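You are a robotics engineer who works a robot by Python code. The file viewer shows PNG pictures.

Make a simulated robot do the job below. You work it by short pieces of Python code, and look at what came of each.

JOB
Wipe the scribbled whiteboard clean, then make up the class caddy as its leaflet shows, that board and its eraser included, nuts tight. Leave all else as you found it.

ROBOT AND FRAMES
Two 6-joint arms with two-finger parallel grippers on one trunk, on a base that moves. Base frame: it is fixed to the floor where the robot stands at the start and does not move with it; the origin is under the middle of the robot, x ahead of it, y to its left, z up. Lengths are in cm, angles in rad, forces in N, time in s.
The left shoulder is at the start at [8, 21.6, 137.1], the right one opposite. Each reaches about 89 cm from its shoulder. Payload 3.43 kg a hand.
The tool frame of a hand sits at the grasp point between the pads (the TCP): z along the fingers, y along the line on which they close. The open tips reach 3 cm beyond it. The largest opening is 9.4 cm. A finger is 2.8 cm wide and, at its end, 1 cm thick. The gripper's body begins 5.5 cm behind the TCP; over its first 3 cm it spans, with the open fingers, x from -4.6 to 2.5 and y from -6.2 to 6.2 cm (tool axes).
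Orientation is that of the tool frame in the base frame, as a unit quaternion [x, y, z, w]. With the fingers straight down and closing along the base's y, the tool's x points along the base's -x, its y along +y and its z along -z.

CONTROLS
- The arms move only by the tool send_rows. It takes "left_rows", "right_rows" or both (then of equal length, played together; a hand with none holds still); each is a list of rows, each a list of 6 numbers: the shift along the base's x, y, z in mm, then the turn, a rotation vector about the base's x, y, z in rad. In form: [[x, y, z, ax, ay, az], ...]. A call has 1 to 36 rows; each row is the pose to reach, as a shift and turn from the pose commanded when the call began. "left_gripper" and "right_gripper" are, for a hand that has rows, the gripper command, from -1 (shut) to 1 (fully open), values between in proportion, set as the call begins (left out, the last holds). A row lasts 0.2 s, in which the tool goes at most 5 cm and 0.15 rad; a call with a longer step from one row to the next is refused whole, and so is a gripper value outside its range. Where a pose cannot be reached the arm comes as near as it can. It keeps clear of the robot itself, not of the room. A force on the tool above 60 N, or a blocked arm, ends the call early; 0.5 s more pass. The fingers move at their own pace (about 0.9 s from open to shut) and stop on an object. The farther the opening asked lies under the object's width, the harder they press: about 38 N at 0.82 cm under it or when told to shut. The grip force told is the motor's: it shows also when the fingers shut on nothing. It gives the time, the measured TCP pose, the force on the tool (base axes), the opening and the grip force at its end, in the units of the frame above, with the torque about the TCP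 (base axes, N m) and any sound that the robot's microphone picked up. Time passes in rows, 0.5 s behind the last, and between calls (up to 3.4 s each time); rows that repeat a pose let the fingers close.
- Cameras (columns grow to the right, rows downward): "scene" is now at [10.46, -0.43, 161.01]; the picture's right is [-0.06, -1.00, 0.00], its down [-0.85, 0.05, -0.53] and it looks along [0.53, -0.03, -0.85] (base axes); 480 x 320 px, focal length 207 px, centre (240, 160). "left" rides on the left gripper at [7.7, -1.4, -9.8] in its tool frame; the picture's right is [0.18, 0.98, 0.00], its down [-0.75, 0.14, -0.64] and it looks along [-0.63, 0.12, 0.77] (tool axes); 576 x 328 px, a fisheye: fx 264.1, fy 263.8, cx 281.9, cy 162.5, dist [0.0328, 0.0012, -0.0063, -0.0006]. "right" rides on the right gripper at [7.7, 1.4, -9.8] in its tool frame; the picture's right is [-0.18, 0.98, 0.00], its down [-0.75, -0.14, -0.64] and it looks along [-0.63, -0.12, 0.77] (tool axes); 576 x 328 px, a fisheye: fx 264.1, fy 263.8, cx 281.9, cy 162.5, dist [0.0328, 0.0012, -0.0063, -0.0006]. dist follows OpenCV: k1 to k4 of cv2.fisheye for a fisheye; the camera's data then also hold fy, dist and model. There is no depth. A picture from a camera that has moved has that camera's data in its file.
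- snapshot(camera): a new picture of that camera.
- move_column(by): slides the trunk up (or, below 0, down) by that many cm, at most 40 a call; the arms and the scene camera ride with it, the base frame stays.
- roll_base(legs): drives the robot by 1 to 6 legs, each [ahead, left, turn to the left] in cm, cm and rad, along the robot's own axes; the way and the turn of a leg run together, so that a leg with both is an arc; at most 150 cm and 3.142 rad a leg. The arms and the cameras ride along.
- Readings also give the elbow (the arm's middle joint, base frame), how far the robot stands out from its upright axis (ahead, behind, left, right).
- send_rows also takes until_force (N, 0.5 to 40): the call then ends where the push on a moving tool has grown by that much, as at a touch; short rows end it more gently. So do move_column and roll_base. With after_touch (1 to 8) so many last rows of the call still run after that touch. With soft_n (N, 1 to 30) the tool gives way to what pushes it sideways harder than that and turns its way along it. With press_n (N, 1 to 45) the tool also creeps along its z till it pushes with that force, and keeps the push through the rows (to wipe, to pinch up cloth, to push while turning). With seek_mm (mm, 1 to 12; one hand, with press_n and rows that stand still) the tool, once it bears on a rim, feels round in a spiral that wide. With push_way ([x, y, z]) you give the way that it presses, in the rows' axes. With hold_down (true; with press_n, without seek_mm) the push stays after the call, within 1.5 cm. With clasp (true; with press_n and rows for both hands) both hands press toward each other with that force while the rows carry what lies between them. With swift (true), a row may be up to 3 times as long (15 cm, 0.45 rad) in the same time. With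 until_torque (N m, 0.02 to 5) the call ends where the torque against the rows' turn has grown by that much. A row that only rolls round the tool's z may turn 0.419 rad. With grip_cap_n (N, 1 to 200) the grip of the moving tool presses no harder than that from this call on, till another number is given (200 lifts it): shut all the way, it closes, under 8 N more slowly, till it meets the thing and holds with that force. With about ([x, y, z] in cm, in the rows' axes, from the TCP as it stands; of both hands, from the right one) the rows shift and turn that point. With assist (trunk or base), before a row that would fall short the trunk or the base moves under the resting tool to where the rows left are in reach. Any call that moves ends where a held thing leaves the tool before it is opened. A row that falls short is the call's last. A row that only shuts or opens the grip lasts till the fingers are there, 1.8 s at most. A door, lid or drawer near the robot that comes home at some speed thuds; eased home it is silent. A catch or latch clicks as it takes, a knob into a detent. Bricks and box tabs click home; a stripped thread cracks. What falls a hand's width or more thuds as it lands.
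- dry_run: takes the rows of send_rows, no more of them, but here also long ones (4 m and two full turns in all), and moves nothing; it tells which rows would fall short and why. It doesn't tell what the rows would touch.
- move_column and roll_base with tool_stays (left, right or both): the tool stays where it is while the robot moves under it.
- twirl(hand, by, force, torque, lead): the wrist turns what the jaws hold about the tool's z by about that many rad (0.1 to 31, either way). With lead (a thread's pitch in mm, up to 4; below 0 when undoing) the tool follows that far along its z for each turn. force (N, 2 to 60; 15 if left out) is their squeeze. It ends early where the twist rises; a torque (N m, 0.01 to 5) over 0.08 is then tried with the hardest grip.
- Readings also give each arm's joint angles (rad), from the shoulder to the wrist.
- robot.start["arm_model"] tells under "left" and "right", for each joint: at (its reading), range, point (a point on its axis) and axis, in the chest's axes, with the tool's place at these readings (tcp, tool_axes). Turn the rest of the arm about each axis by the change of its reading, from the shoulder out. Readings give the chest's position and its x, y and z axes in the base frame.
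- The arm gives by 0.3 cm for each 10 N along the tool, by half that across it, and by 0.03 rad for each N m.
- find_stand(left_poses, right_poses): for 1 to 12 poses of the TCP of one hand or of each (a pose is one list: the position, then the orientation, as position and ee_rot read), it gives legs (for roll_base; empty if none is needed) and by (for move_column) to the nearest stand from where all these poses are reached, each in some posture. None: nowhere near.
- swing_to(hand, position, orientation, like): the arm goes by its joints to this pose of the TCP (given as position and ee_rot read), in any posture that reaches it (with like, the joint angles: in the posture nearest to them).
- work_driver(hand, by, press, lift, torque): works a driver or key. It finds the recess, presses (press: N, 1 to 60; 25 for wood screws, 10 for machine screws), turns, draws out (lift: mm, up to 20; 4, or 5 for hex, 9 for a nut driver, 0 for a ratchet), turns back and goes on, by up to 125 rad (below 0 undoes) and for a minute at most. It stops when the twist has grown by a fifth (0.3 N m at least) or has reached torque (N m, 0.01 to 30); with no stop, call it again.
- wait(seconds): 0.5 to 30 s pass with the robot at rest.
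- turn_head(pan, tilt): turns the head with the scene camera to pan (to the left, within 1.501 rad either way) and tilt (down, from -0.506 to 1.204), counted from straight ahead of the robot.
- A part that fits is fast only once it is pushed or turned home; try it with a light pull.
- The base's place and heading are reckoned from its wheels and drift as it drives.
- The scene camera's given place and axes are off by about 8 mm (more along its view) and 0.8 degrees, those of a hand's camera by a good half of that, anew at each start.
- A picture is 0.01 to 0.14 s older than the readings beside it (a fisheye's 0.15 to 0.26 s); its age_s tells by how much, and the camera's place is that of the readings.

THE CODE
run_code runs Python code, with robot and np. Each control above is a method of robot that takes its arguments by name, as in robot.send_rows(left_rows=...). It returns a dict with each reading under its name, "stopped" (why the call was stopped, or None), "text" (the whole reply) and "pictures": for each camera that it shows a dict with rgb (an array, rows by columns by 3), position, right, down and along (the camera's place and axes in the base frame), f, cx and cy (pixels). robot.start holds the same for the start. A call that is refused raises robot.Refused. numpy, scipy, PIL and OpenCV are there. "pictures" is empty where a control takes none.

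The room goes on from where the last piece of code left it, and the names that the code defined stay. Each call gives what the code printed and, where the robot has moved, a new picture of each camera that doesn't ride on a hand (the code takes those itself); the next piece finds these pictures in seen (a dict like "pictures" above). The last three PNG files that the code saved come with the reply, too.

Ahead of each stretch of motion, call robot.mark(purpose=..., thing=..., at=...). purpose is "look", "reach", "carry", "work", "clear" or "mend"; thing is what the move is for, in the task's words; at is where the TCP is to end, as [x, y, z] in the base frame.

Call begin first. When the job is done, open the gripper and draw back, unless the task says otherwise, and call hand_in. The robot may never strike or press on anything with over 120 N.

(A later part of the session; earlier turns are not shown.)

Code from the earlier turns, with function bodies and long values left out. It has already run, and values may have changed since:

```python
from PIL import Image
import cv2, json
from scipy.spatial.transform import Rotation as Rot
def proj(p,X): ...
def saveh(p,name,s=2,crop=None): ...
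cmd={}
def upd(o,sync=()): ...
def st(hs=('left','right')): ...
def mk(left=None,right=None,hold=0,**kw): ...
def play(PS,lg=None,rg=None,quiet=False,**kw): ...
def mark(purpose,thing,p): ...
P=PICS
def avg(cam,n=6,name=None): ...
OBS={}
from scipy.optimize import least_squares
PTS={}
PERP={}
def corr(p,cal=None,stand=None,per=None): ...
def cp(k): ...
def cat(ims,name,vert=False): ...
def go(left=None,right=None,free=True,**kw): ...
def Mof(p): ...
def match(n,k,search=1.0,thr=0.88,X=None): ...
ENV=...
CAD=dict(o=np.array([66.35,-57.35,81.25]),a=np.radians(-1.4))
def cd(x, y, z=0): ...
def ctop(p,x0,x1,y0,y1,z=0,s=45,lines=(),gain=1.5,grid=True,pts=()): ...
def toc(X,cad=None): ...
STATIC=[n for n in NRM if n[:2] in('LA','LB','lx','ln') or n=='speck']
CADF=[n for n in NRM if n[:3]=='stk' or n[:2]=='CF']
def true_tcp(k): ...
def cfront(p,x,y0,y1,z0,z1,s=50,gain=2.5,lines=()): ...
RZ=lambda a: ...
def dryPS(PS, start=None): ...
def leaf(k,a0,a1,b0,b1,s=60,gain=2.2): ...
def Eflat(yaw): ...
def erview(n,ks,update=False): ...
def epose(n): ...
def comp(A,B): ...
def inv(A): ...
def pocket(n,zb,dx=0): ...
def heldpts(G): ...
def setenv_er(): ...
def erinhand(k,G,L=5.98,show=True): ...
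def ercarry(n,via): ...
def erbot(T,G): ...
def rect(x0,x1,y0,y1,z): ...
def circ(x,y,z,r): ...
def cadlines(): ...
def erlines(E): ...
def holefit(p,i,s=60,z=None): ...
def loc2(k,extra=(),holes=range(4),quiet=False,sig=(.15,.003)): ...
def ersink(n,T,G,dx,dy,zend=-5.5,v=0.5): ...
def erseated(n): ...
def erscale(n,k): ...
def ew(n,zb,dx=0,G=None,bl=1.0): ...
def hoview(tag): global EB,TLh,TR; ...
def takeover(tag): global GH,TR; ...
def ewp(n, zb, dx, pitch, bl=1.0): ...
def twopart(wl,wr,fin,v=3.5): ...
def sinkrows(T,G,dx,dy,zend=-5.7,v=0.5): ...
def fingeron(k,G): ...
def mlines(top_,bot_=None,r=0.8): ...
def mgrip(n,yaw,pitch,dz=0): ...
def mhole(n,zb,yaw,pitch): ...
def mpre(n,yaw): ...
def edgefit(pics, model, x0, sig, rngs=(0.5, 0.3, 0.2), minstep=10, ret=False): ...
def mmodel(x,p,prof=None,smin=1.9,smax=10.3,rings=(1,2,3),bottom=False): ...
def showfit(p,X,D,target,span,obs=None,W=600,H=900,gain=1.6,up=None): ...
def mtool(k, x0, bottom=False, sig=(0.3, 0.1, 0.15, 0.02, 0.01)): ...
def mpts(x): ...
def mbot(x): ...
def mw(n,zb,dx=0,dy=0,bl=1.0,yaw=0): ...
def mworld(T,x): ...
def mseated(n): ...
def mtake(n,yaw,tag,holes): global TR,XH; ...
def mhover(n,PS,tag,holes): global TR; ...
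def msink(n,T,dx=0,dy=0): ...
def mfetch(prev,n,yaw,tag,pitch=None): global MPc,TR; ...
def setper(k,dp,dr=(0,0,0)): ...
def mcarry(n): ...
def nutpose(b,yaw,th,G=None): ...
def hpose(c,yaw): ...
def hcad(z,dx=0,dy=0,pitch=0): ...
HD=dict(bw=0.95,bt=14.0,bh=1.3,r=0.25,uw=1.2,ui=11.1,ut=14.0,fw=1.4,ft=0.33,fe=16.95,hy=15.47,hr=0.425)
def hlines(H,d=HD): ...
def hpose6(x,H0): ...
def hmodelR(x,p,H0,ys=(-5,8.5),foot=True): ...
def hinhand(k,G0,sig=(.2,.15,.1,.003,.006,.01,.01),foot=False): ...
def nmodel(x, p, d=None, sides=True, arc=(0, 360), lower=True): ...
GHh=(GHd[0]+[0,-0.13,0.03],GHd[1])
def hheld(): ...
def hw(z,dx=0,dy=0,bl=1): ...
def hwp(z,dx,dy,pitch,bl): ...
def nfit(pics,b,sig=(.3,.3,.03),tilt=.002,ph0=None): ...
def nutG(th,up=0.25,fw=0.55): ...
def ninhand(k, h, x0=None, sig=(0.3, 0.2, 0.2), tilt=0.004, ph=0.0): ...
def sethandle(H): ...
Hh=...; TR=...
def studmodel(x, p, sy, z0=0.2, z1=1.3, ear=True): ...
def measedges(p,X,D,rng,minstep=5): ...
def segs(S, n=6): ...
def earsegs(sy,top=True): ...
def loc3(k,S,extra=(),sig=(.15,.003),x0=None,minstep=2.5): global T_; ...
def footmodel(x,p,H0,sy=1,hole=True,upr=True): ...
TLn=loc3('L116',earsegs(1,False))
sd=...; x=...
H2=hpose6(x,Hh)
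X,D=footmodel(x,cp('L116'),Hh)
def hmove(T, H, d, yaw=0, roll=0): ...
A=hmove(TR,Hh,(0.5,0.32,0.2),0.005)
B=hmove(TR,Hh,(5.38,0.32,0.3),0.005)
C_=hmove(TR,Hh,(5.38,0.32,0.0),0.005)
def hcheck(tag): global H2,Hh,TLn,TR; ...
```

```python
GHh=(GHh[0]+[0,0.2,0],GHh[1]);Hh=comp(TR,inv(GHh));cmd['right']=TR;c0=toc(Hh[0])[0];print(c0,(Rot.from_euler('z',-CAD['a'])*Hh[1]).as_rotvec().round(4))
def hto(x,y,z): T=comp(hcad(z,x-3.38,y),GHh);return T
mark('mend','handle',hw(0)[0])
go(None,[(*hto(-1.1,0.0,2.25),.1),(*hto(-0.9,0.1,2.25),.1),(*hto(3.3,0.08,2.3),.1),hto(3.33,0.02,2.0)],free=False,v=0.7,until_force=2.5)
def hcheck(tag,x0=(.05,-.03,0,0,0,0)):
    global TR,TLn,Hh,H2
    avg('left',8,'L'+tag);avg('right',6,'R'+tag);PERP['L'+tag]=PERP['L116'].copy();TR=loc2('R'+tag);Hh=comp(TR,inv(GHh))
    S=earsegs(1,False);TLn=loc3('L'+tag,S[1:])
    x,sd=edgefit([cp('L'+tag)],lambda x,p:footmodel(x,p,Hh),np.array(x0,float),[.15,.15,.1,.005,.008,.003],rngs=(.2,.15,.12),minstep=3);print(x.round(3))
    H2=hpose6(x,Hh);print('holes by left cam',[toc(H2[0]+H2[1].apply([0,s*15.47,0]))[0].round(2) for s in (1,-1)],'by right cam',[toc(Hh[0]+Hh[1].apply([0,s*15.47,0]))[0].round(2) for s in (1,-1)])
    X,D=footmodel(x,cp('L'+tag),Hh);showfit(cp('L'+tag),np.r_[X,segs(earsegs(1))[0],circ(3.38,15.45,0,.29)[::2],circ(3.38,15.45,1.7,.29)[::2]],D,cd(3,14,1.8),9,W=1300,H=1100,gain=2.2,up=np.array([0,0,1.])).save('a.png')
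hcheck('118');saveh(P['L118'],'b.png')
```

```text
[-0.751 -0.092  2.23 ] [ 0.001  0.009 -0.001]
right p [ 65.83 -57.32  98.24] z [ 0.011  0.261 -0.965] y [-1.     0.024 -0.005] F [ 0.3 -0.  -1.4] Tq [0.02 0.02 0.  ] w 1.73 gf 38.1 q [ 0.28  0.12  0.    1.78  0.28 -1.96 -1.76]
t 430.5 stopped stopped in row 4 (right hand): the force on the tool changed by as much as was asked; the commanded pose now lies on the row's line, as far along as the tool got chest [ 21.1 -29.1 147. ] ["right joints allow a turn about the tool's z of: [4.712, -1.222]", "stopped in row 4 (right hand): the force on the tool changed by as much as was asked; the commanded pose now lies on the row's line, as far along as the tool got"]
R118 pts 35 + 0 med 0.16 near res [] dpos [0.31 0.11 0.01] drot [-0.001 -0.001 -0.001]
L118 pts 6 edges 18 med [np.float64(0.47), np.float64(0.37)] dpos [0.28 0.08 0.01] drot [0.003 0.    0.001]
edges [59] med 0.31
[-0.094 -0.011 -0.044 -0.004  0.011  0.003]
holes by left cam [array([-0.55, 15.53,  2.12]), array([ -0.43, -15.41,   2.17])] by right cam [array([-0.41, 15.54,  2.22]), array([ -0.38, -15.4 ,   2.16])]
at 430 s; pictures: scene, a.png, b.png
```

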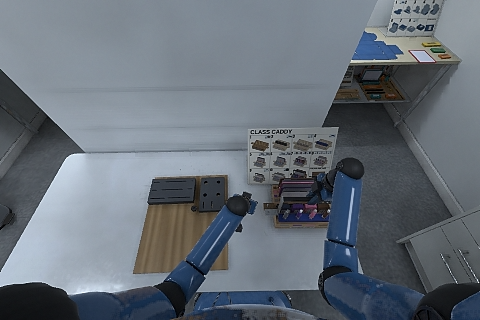

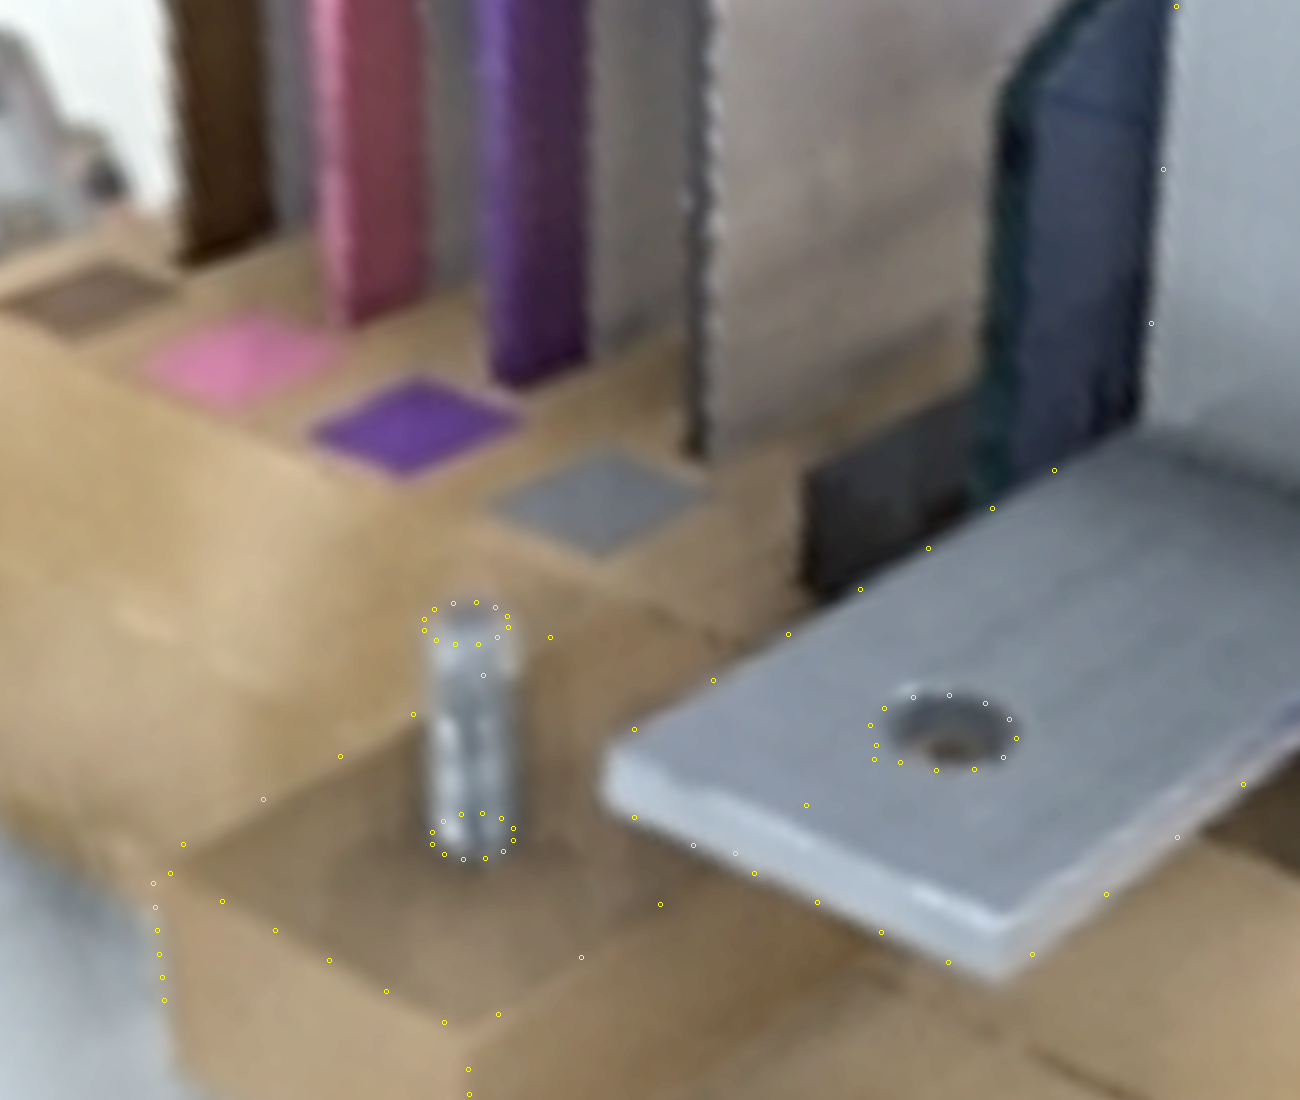

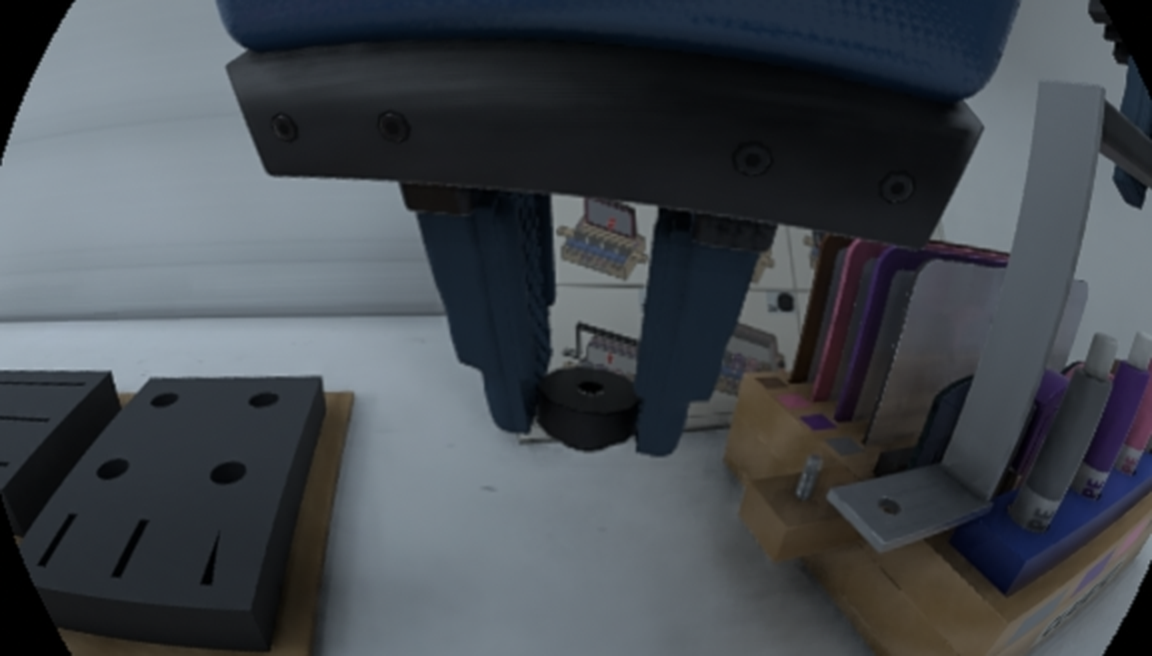

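```python
cmd['right']=TR;mark('mend','handle',hw(0)[0])
go(None,[hto(-1.6,0.07,2.25)],free=False,v=0.7)
o=robot.move_column(by=3.6,tool_stays='left');upd(o);st()
avg('right',6,'R119');TR=loc2('R119');Hh=comp(TR,inv(GHh));print(toc(Hh[0]),(Rot.from_euler('z',-CAD['a'])*Hh[1]).as_rotvec().round(4))
cmd['right']=TR;mark('carry','handle',hw(0)[0])
PS=mk(None,[(*hto(4.3,0.03,5.8),.6),hto(4.3,0.03,2.1)],v=0.9)
if dryPS(PS) and toc(Hh[0])[0][2]>5.5:
    play(PS,until_force=3);hcheck('120');saveh(P['L120'],'b.png')
```

```text
right p [ 64.92 -57.38  98.37] z [ 0.011  0.261 -0.965] y [-1.     0.024 -0.005] F [ 0.6 -0.  -1. ] Tq [-0.   -0.03  0.03] w 1.73 gf 37.4 q [ 0.29  0.09  0.    1.82  0.28 -1.97 -1.76]
t 431.7 stopped None chest [ 21.1 -29.1 147. ] ["right joints allow a turn about the tool's z of: [4.712, -1.222]"]
left p [ 68.92 -32.39  88.56] z [ 0.455 -0.204 -0.867] y [0.415 0.91  0.003] F [-1.2 -0.5 -0.8] Tq [ 0.04  0.01 -0.02] w 2.69 gf 38.1 q [-0.57  0.05  0.    1.38 -0.11 -0.92  0.22]
right p [ 64.81 -57.22 101.85] z [ 0.008  0.262 -0.965] y [-1.     0.024 -0.002] F [-0.1  0.2 -1.3] Tq [ 0.02  0.04 -0.02] w 1.73 gf 38.2 q [ 0.29  0.09  0.    1.82  0.28 -1.97 -1.76]
t 432.9 stopped None chest [ 21.1 -29.  150.6] []
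R119 pts 41 + 0 med 0.16 near res [] dpos [0.29 0.14 0.07] drot [ 0.    -0.003 -0.   ]
[[-1.539  0.06   5.941]] [ 0.001 -0.006  0.002]
dry: every row is in reach
right p [ 70.9  -57.51  98.12] z [-0.     0.252 -0.968] y [-1.     0.024  0.007] F [ 0.9  0.  -0.3] Tq [ 0.01 -0.   -0.01] w 1.73 gf 38.4 q [ 0.24  0.23  0.    1.51  0.26 -1.81 -1.76]
t 437.1 stopped None chest [ 21.1 -29.  150.6] ["right joints allow a turn about the tool's z of: [4.712, -1.222]"]
R120 pts 43 + 0 med 0.13 near res [] dpos [0.38 0.15 0.19] drot [ 0.    -0.004 -0.   ]
L120 pts 5 edges 17 med [np.float64(0.27), np.float64(0.52)] dpos [0.2  0.09 0.04] drot [ 0.002 -0.001  0.002]
edges [41] med 0.2
[-0.055 -0.139  0.007 -0.005  0.01   0.002]
holes by left cam [array([ 4.23, 15.3 ,  2.03]), array([  4.37, -15.64,   2.34])] by right cam [array([ 4.32, 15.44,  2.1 ]), array([  4.39, -15.5 ,   2.26])]
at 437 s; pictures: scene, a.png, b.png
```

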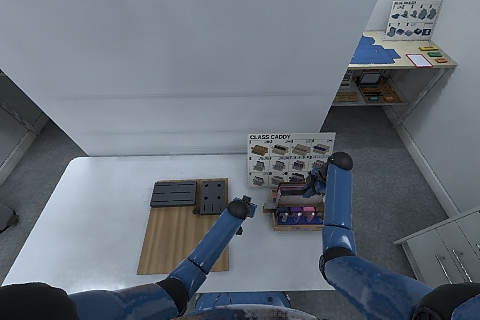

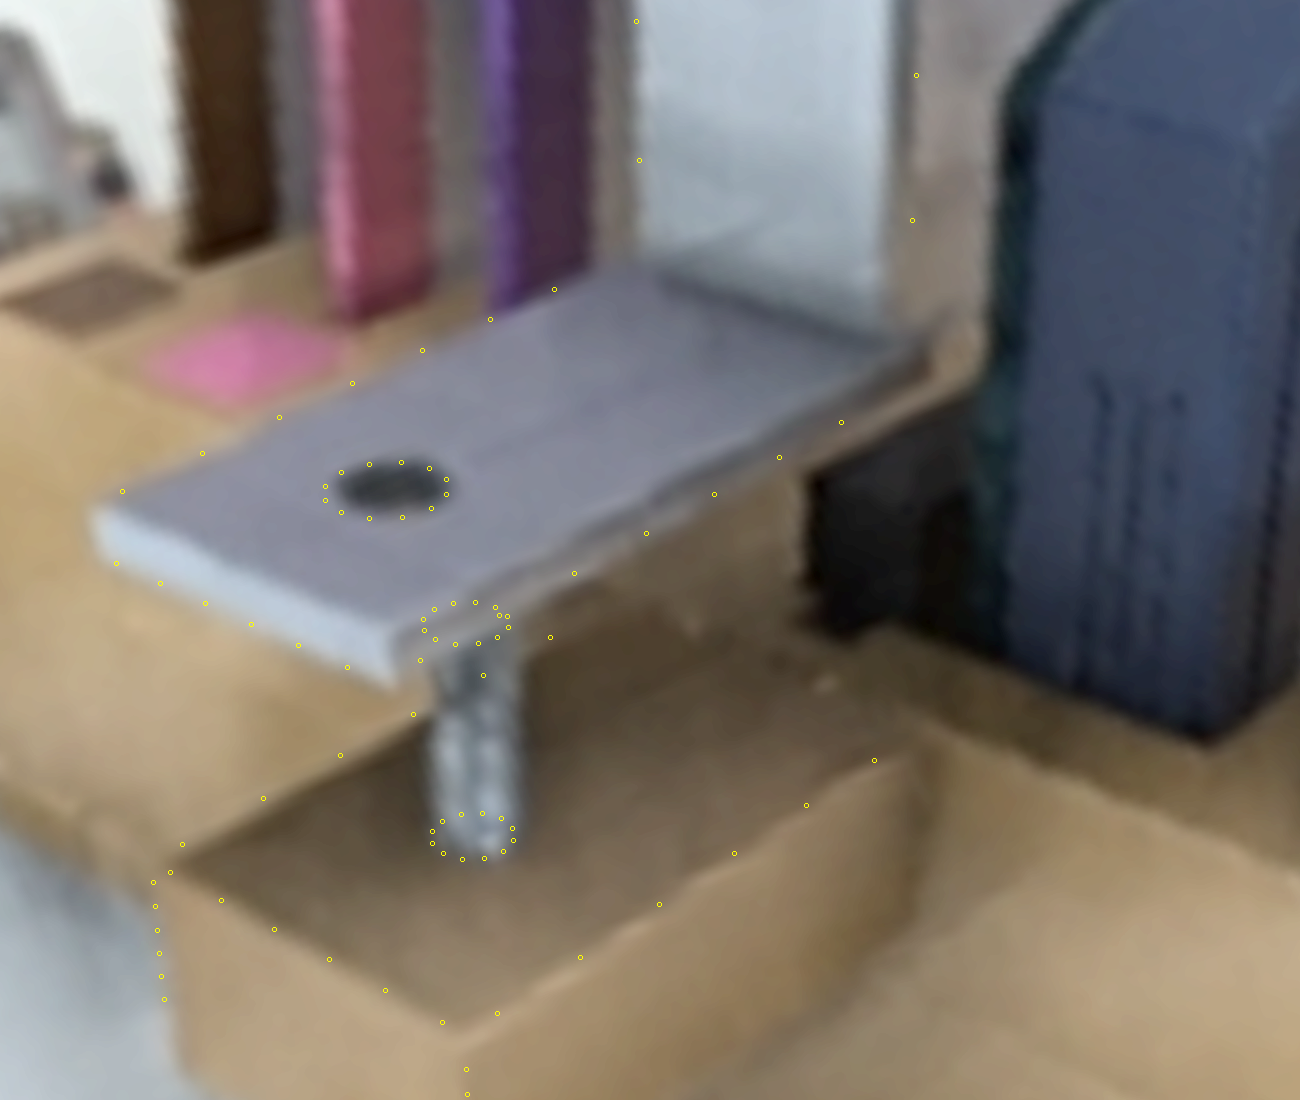

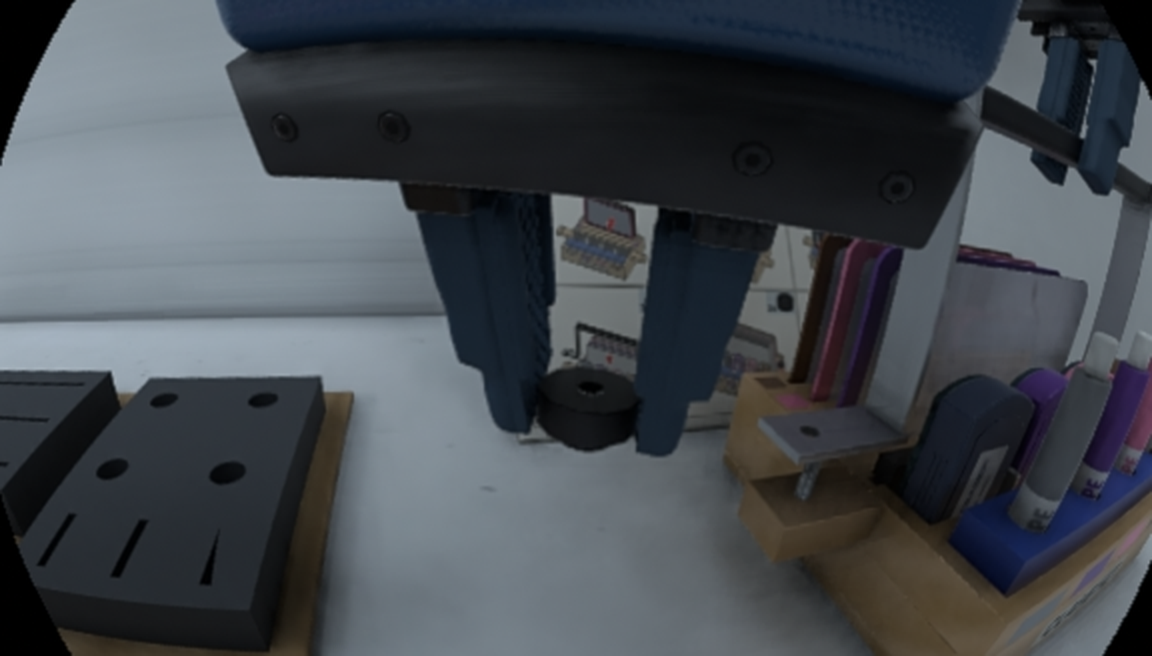

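```python
st()
```

```text
left p [ 68.91 -32.4   88.59] z [ 0.454 -0.203 -0.868] y [0.413 0.911 0.003] F [ 1.4 -0.  -1.5] Tq [0.   0.01 0.01] w 2.69 gf 38.6 q [-0.57  0.05  0.    1.38 -0.11 -0.92  0.22]
right p [ 70.9  -57.51  98.12] z [-0.     0.252 -0.968] y [-1.     0.024  0.007] F [ 0.9  0.  -0.3] Tq [ 0.01 -0.   -0.01] w 1.73 gf 38.4 q [ 0.24  0.23  0.    1.51  0.26 -1.81 -1.76]
t 437.1 stopped None chest [ 21.1 -29.  150.6] ["right joints allow a turn about the tool's z of: [4.712, -1.222]"]
at 437 s; pictures: none, as the robot has not moved
```

```python
print(TR, Hh, cmd['right'])
print(toc(Hh[0]))
```

```text
(array([ 71.212, -57.377,  98.263]), Rotation.from_matrix(array([[-0.025, -1.   ,  0.004],
                            [-0.967,  0.025,  0.254],
                            [-0.254,  0.003, -0.967]]))) (array([ 71.177, -57.161,  83.43 ]), Rotation.from_matrix(array([[ 1.   ,  0.025,  0.003],
                            [-0.025,  1.   ,  0.005],
                            [-0.003, -0.005,  1.   ]]))) (array([ 71.113, -57.395,  98.182]), Rotation.from_matrix(array([[-0.026, -1.   ,  0.007],
                            [-0.966,  0.027,  0.259],
                            [-0.259,  0.   , -0.966]])))
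[[ 4.358 -0.027  2.18 ]]
at 437 s; pictures: none, as the robot has not moved
```

```python
tgt=hmove(TR,Hh,(-0.93,0.07,-0.1),-0.004,0.007)
mark('carry','handle',tgt[0])
cmd['right']=TR
o=go(None,[tgt],free=False,v=0.35,until_force=2.5)
hcheck('121')
```

```text
right p [ 69.86 -57.54  97.92] z [ 0.004  0.262 -0.965] y [-0.999  0.033  0.005] F [ 0.3  0.3 -0.5] Tq [ 0.01  0.01 -0.01] w 1.72 gf 37.6 q [ 0.26  0.21  0.    1.54  0.26 -1.82 -1.76]
t 438.6 stopped None chest [ 21.1 -29.  150.6] ["right joints allow a turn about the tool's z of: [4.712, -1.222]"]
R121 pts 41 + 0 med 0.13 near res [] dpos [ 0.34  0.1  -0.04] drot [ 0.    -0.001 -0.001]
L121 pts 5 edges 18 med [np.float64(0.37), np.float64(0.33)] dpos [0.23 0.08 0.03] drot [ 0.002 -0.     0.002]
edges [44] med 0.38
[-0.043 -0.155 -0.094 -0.006  0.009  0.002]
holes by left cam [array([ 3.38, 15.42,  1.77]), array([  3.27, -15.52,   1.83])] by right cam [array([ 3.46, 15.57,  1.95]), array([  3.29, -15.37,   1.84])]
at 439 s; pictures: scene, a.png
```

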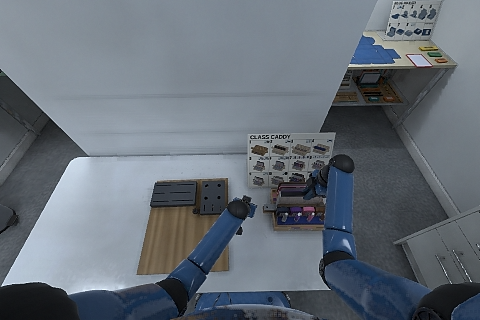

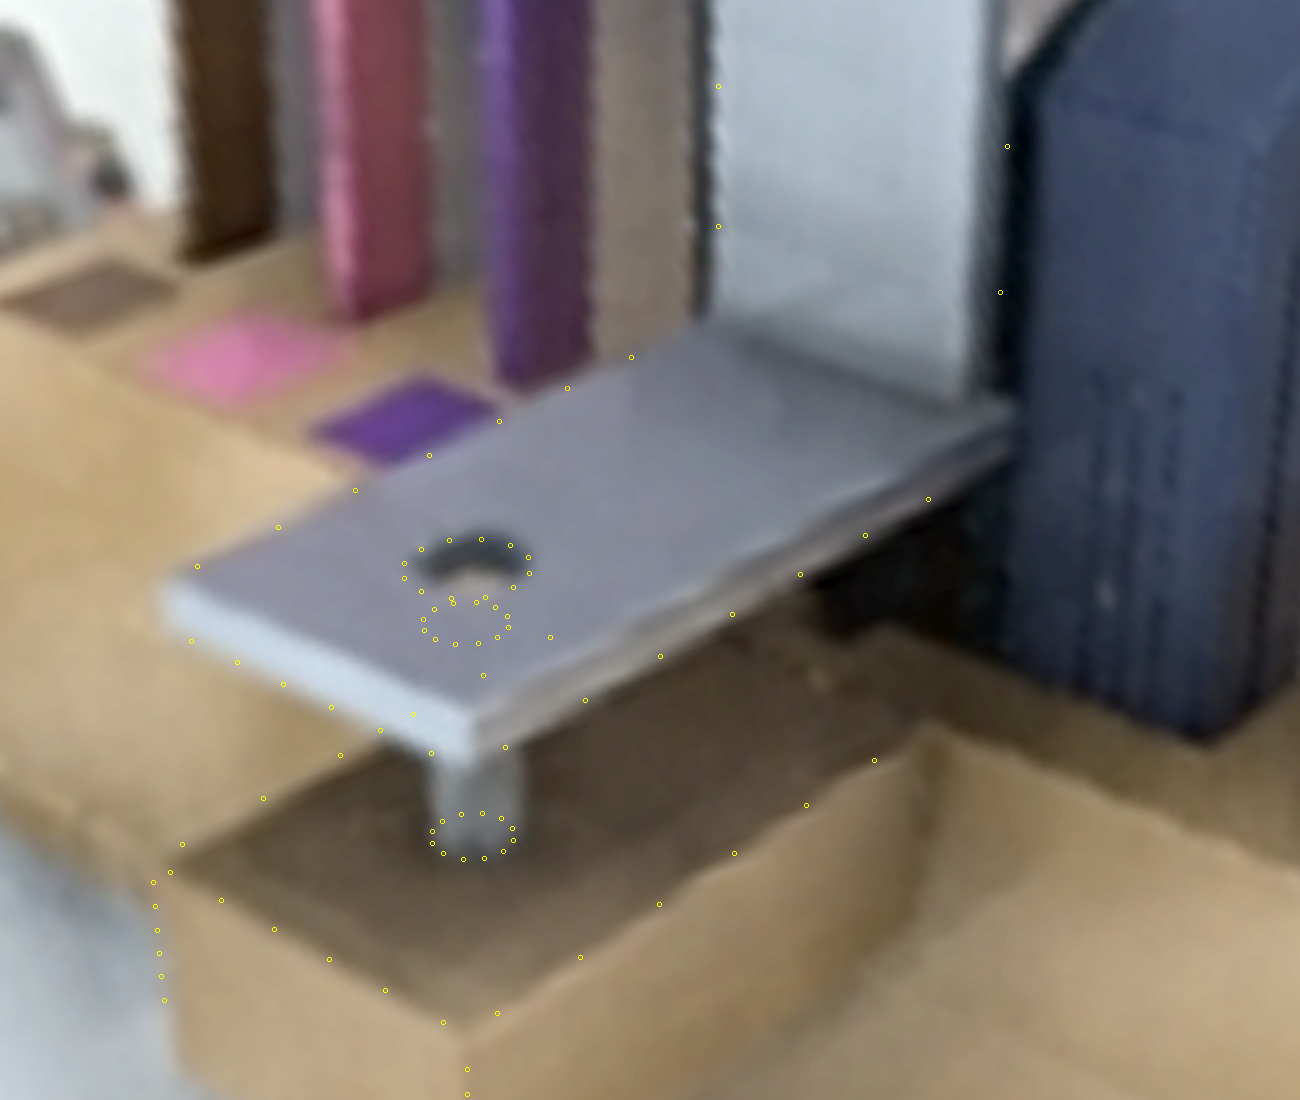

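```python
tgt0=hmove(TR,Hh,(0.0,-0.04,-0.1),0.003,0.0)
tgt=hmove(TR,Hh,(0.0,-0.04,-2.05),0.003,0.0)
mark('carry','handle',tgt[0])
cmd['right']=TR
o=go(None,[tgt0,tgt],free=False,v=0.3,blend=0.1,until_force=3)
print(o['text'][:600])
hcheck('122')
```

```text
right p [ 70.04 -57.54  97.09] z [ 0.004  0.262 -0.965] y [-0.999  0.033  0.005] F [ 0.4 -0.7 -1.6] Tq [-0.02 -0.03  0.01] w 1.72 gf 37.9 q [ 0.26  0.21  0.    1.51  0.26 -1.78 -1.78]
t 440.2 stopped stopped in row 6 (right hand): the force on the tool changed by as much as was asked; the commanded pose now lies on the row's line, as far along as the tool got chest [ 21.1 -29.  150.6] ["right joints allow a turn about the tool's z of: [4.712, -1.222]", "stopped in row 6 (right hand): the force on the tool changed by as much as was asked; the commanded pose now lies on the row's line, as far along as the tool got"]
time: 440.2
left_position: [70.68, 28.3, 88.59]
left_ee_rot: [-0.189, 0.948, 0.052, 0.252]
left_wrist_force: [-0.4, 0.2, -1.0]
left_torque: [0.0, -0.04, 0.01]
left_gripper_width: 2.69
left_grip_force: 37.5
left_joint angles: [-0.571, 0.049, 0.0, 1.379, -0.112, -0.916, 0.215]
left_elbow: [31.23, 17.73, 114.69]
right_position: [89.85, 11.98, 97.09]
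right_ee_rot: [0.916, -0.379, -0.123, -0.048]
right_wrist_force: [0.8, -0.2, -1.6]
right_torque: [0.01, -0.03, 0.01]
right_gripper_width: 1.72
right_grip_force: 37.9
right_joint angles: [0.257, 0.208, 0.0, 1.513, 0.262, -1.785, -1.775]
right_elbow: [6
R122 pts 42 + 0 med 0.14 near res [] dpos [0.28 0.15 0.1 ] drot [ 0.001 -0.002 -0.001]
L122 pts 5 edges 17 med [np.float64(0.38), np.float64(0.39)] dpos [0.22 0.08 0.02] drot [ 0.002 -0.001  0.002]
edges [48] med 0.37
[-0.095 -0.052 -0.025 -0.005  0.008  0.003]
holes by left cam [array([ 3.33, 15.45,  0.98]), array([  3.28, -15.49,   1.01])] by right cam [array([ 3.47, 15.5 ,  1.07]), array([  3.33, -15.44,   0.97])]
at 440 s; pictures: scene, a.png
```

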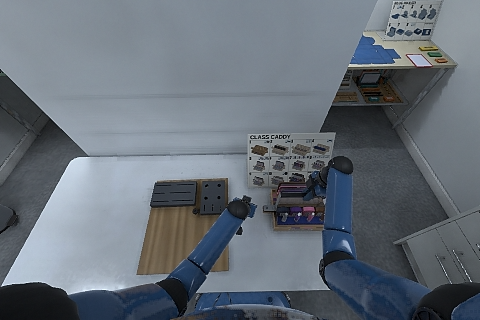

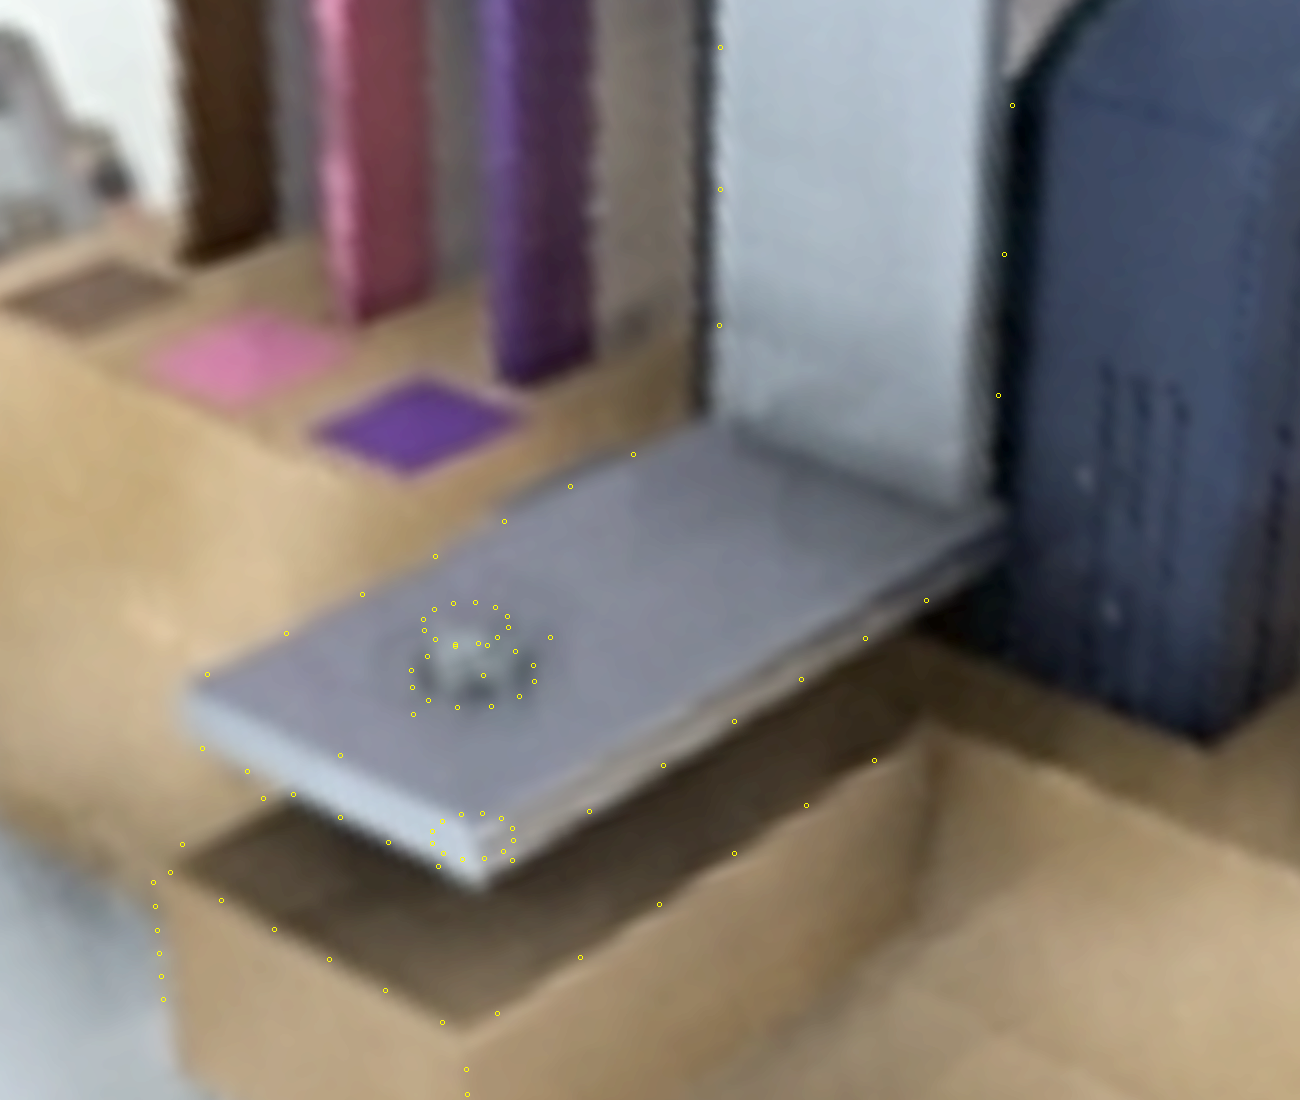

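```python
o=robot.wait(seconds=1.0);upd(o);st()
avg('scene',10,'S122')
Image.fromarray(P['R122']['rgb']).resize((1728,984),Image.BICUBIC).save('b.png')
Image.fromarray(P['L122']['rgb']).resize((1728,984),Image.BICUBIC).save('a.png')
for k,v in ENV.items(): print(k,toc(v[0]).round(2),np.round(v[1],2))
```

```text
left p [ 68.91 -32.4   88.59] z [ 0.454 -0.203 -0.868] y [0.413 0.911 0.003] F [-0.1  0.3  0.1] Tq [-0.03  0.02  0.  ] w 2.69 gf 37.8 q [-0.57  0.05  0.    1.38 -0.11 -0.92  0.22]
right p [ 70.05 -57.55  97.1 ] z [ 0.004  0.262 -0.965] y [-0.999  0.033  0.005] F [-0.1 -0.1 -0.6] Tq [0.01 0.01 0.  ] w 1.72 gf 38.5 q [ 0.26  0.21  0.    1.51  0.26 -1.79 -1.78]
t 441.2 stopped None chest [ 21.1 -29.  150.6] ['left_mean force: [0.21, -0.06, 0.01]', 'right_mean force: [-0.06, 0.13, -0.74]']
table [[ 4.32 50.9  -8.17]] [35.05 72.5   2.08]
tray [[ 0.18 52.65 -5.85]] [22.85 18.65  0.4 ]
caddy [[ 4.36 -0.16 -3.12]] [ 9.5  12.45  3.12]
earL [[ 3.38 14.72 -0.25]] [1.5  2.55 2.  ]
earR [[  3.54 -15.24  -0.25]] [1.5 2.6 2. ]
wall [[41.62 61.34 18.75]] [  2.5  63.  100. ]
mrack [[11.61 41.68 -4.5 ]] [9.2  6.   1.75]
brack [[13.1  61.89 -4.35]] [ 6.5  11.25  1.9 ]
leaflet [[24.53  2.9   6.73]] [ 0.3 21.5 14.4]
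geraser [[1.45 8.5  0.15]] [1.15 2.45 5.3 ]
cstrip [[3.4 0.  0. ]] [ 0.6 11.1  1. ]
cd0 [[ 1.48 -5.68  0.  ]] [1.68 0.19 1.6 ]
cd1 [[ 1.48 -0.    0.  ]] [1.68 0.19 1.6 ]
cd2 [[1.48 5.68 0.  ]] [1.68 0.19 1.6 ]
pink [[ 1.45 -2.87  0.15]] [1.15 2.45 5.3 ]
cblock [[-2.49 -0.    0.  ]] [ 1.6  11.05  1.55]
cb3 [[12.69  0.    1.9 ]] [0.16 9.75 6.95]
cb2 [[10.5  0.   1.9]] [0.16 9.75 6.95]
cb1 [[ 8.31 -0.    1.9 ]] [0.16 9.75 6.95]
cb0 [[ 6.12 -0.    1.9 ]] [0.16 9.75 6.95]
brown [[ 1.45 -8.53  0.15]] [1.15 2.45 5.3 ]
purple [[1.45 2.8  0.15]] [1.15 2.45 5.3 ]
cmbrown [[-2.45 -8.55  1.7 ]] [0.8 0.8 7. ]
cmpurple [[-2.49  2.81  1.7 ]] [0.8 0.8 7. ]
cmgrey [[-2.51  8.49  1.7 ]] [0.8 0.8 7. ]
cmpink [[-2.47 -2.87  1.7 ]] [0.8 0.8 7. ]
HupL [[-1.92 11.25  9.3 ]] [1.2  0.16 7.05]
HupR [[ -1.92 -11.25   9.3 ]] [1.2  0.16 7.05]
Hbar [[-1.92  0.   15.75]] [ 0.85 11.2   0.65]
HfL [[-1.92 14.05  2.47]] [1.4  2.9  0.17]
HfR [[ -1.92 -14.05   2.47]] [1.4  2.9  0.17]
at 441 s; pictures: scene, b.png, a.png
```

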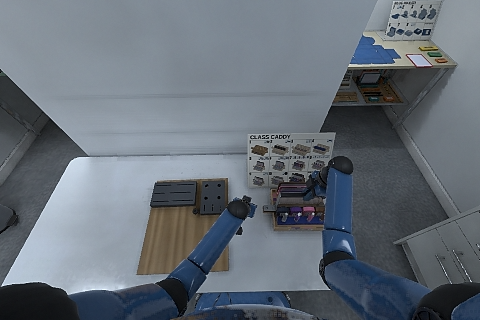

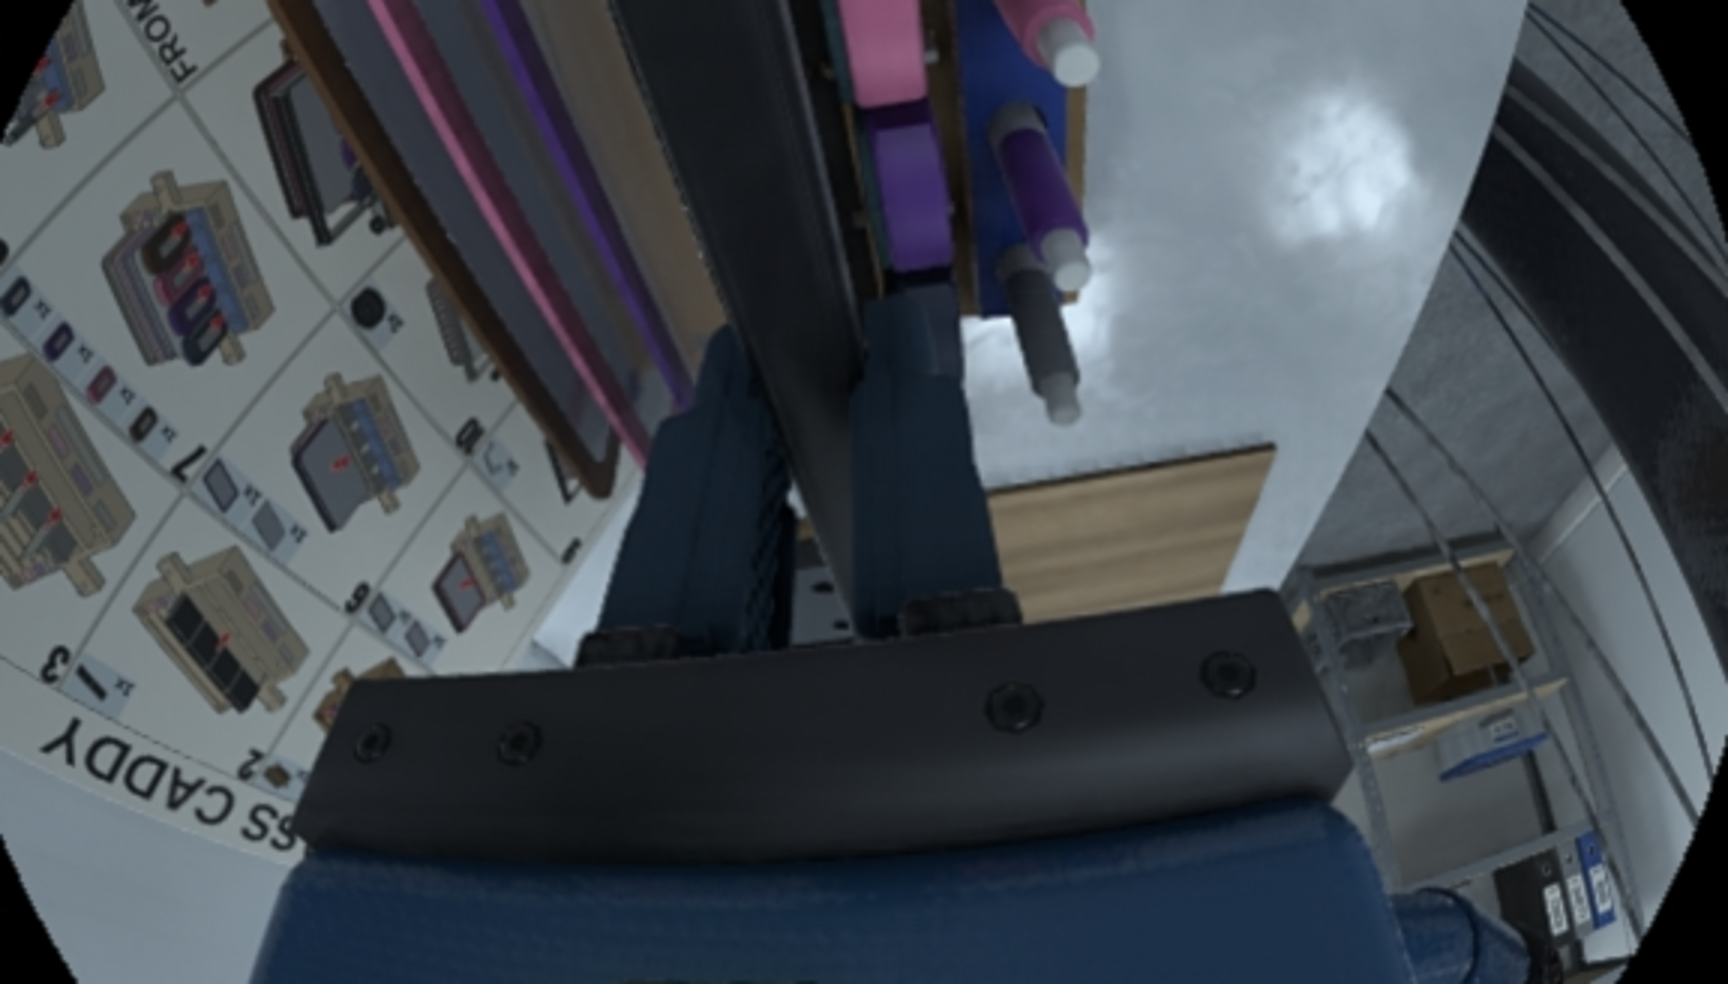

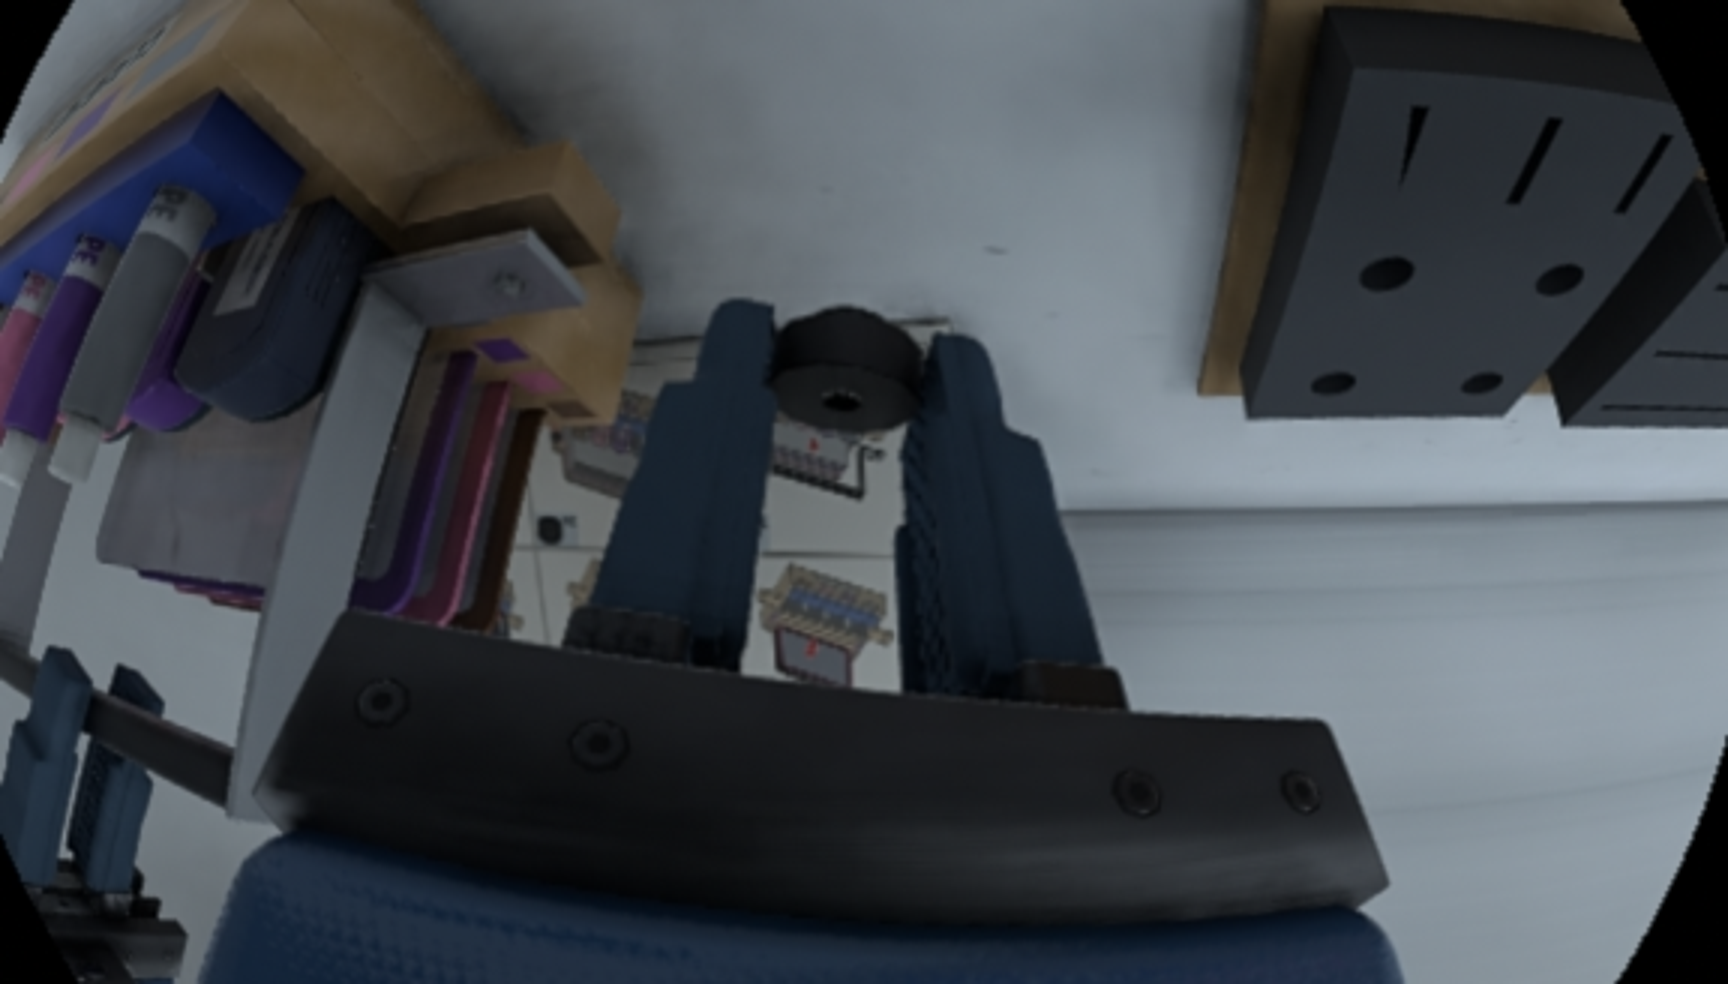

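```python
tgt=hmove(TR,Hh,(0.0,0.0,-0.35),0.0,0.0)
mark('carry','handle',hmove(TR,Hh,(0.0,0.0,-1.0),0.0,0.0)[0])
cmd['right']=TR
o=go(None,[tgt],free=False,v=0.2,hold=3)
hcheck('123')
```

```text
right p [ 69.94 -57.65  96.71] z [ 0.005  0.262 -0.965] y [-0.999  0.032  0.003] F [ 0.1  0.6 -1.5] Tq [-0.01 -0.01  0.07] w 1.72 gf 38.0 q [ 0.26  0.21  0.    1.51  0.26 -1.78 -1.78]
t 442.7 stopped None chest [ 21.1 -29.  150.6] ['left_mean force: [-0.17, 0.08, -0.01]', 'right_mean force: [0.44, 0.12, -0.83]', "right joints allow a turn about the tool's z of: [4.712, -1.222]"]
R123 pts 40 + 0 med 0.16 near res [] dpos [ 0.22  0.2  -0.07] drot [-0.001 -0.     0.001]
L123 pts 5 edges 18 med [np.float64(0.38), np.float64(0.65)] dpos [0.19 0.1  0.02] drot [ 0.002 -0.001  0.002]
edges [45] med 0.34
[-0.115 -0.028 -0.015 -0.006  0.008  0.003]
holes by left cam [array([ 3.28, 15.46,  0.73]), array([  3.21, -15.48,   0.83])] by right cam [array([ 3.43, 15.48,  0.84]), array([  3.28, -15.46,   0.75])]
at 443 s; pictures: scene, a.png
```

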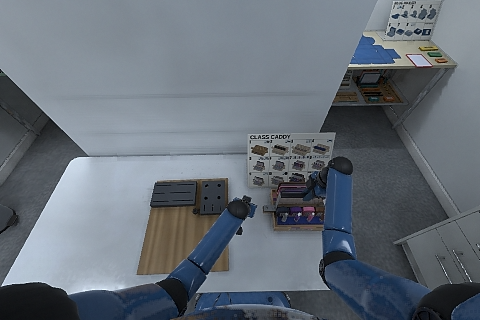

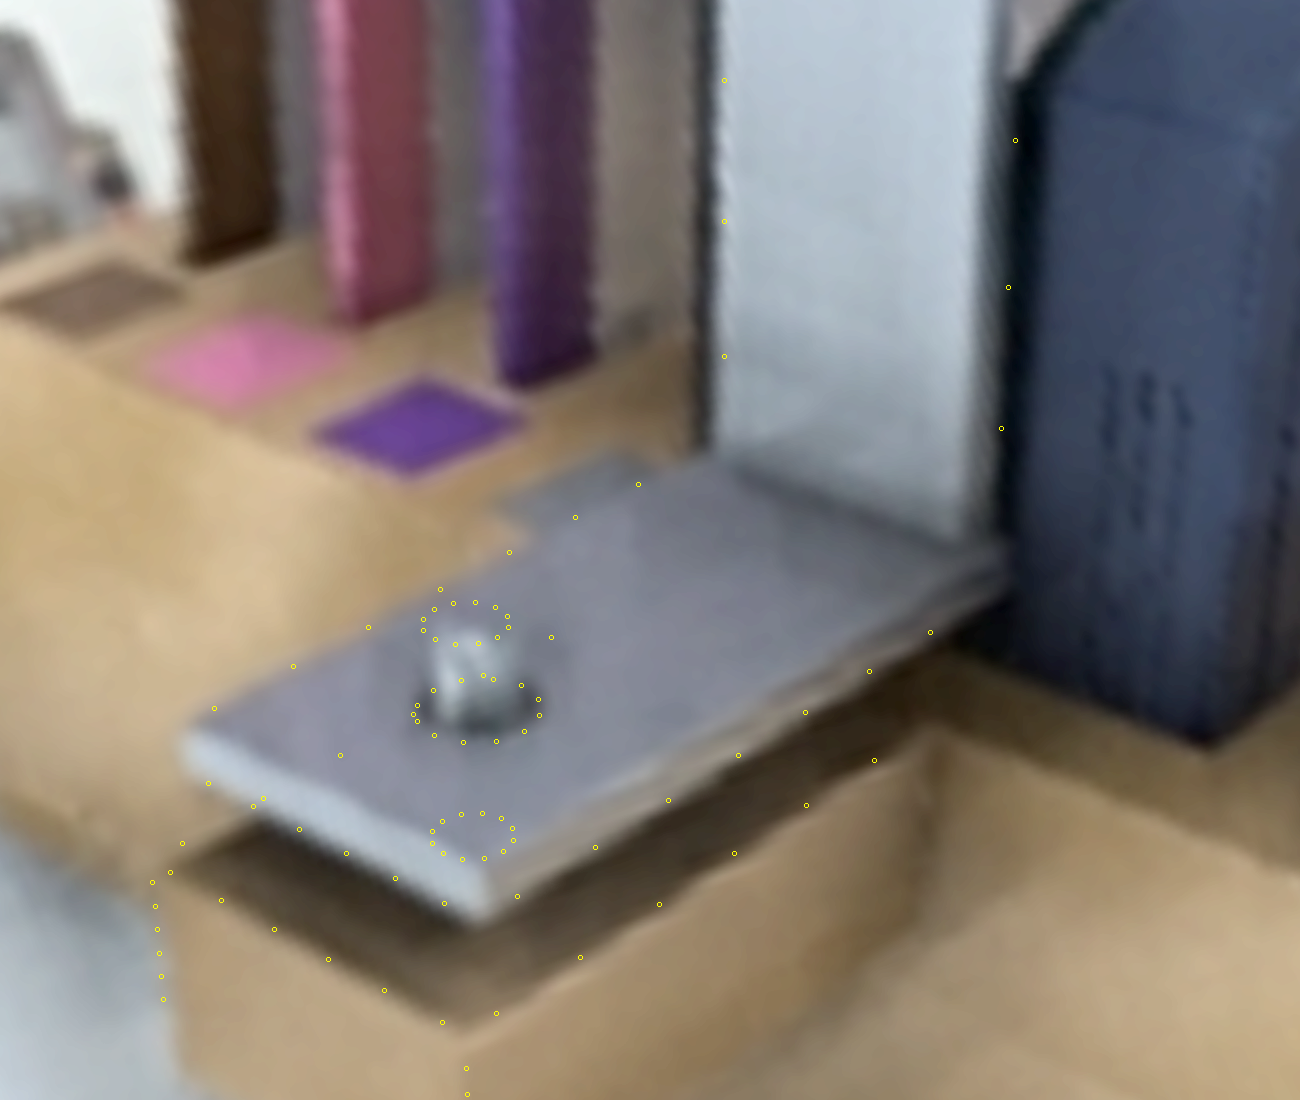

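```python
t1=hmove(TR,Hh,(0.06,0.0,-0.1),0.002,0.0);tgt=hmove(TR,Hh,(0.06,0.0,-1.1),0.002,0.0)
mark('carry','handle',hmove(TR,Hh,(0.06,0.0,-0.8),0.0,0.0)[0])
cmd['right']=TR
o=go(None,[t1,tgt],free=False,v=0.25,blend=.1,until_force=6)
hcheck('124')
```

```text
right p [ 69.79 -57.57  96.15] z [ 0.004  0.262 -0.965] y [-0.999  0.033  0.005] F [0.  0.8 0.7] Tq [0.04 0.01 0.07] w 1.72 gf 37.8 q [ 0.26  0.21  0.    1.48  0.26 -1.76 -1.78]
t 444.6 stopped stopped in row 7 (right hand): the force on the tool changed by as much as was asked; the commanded pose now lies on the row's line, as far along as the tool got chest [ 21.1 -29.  150.6] ["right joints allow a turn about the tool's z of: [4.712, -1.222]", "stopped in row 7 (right hand): the force on the tool changed by as much as was asked; the commanded pose now lies on the row's line, as far along as the tool got"]
R124 pts 37 + 0 med 0.16 near res [] dpos [ 0.31  0.22 -0.07] drot [ 0.002 -0.001 -0.002]
L124 pts 5 edges 16 med [np.float64(0.4), np.float64(0.34)] dpos [0.22 0.09 0.  ] drot [ 0.002 -0.001  0.002]
edges [44] med 0.48
[-0.165  0.24  -0.032 -0.003 -0.002 -0.   ]
holes by left cam [array([ 3.27, 15.71,  0.11]), array([  3.14, -15.23,   0.07])] by right cam [array([ 3.43, 15.47,  0.18]), array([  3.31, -15.47,   0.06])]
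at 445 s; pictures: scene, a.png
```

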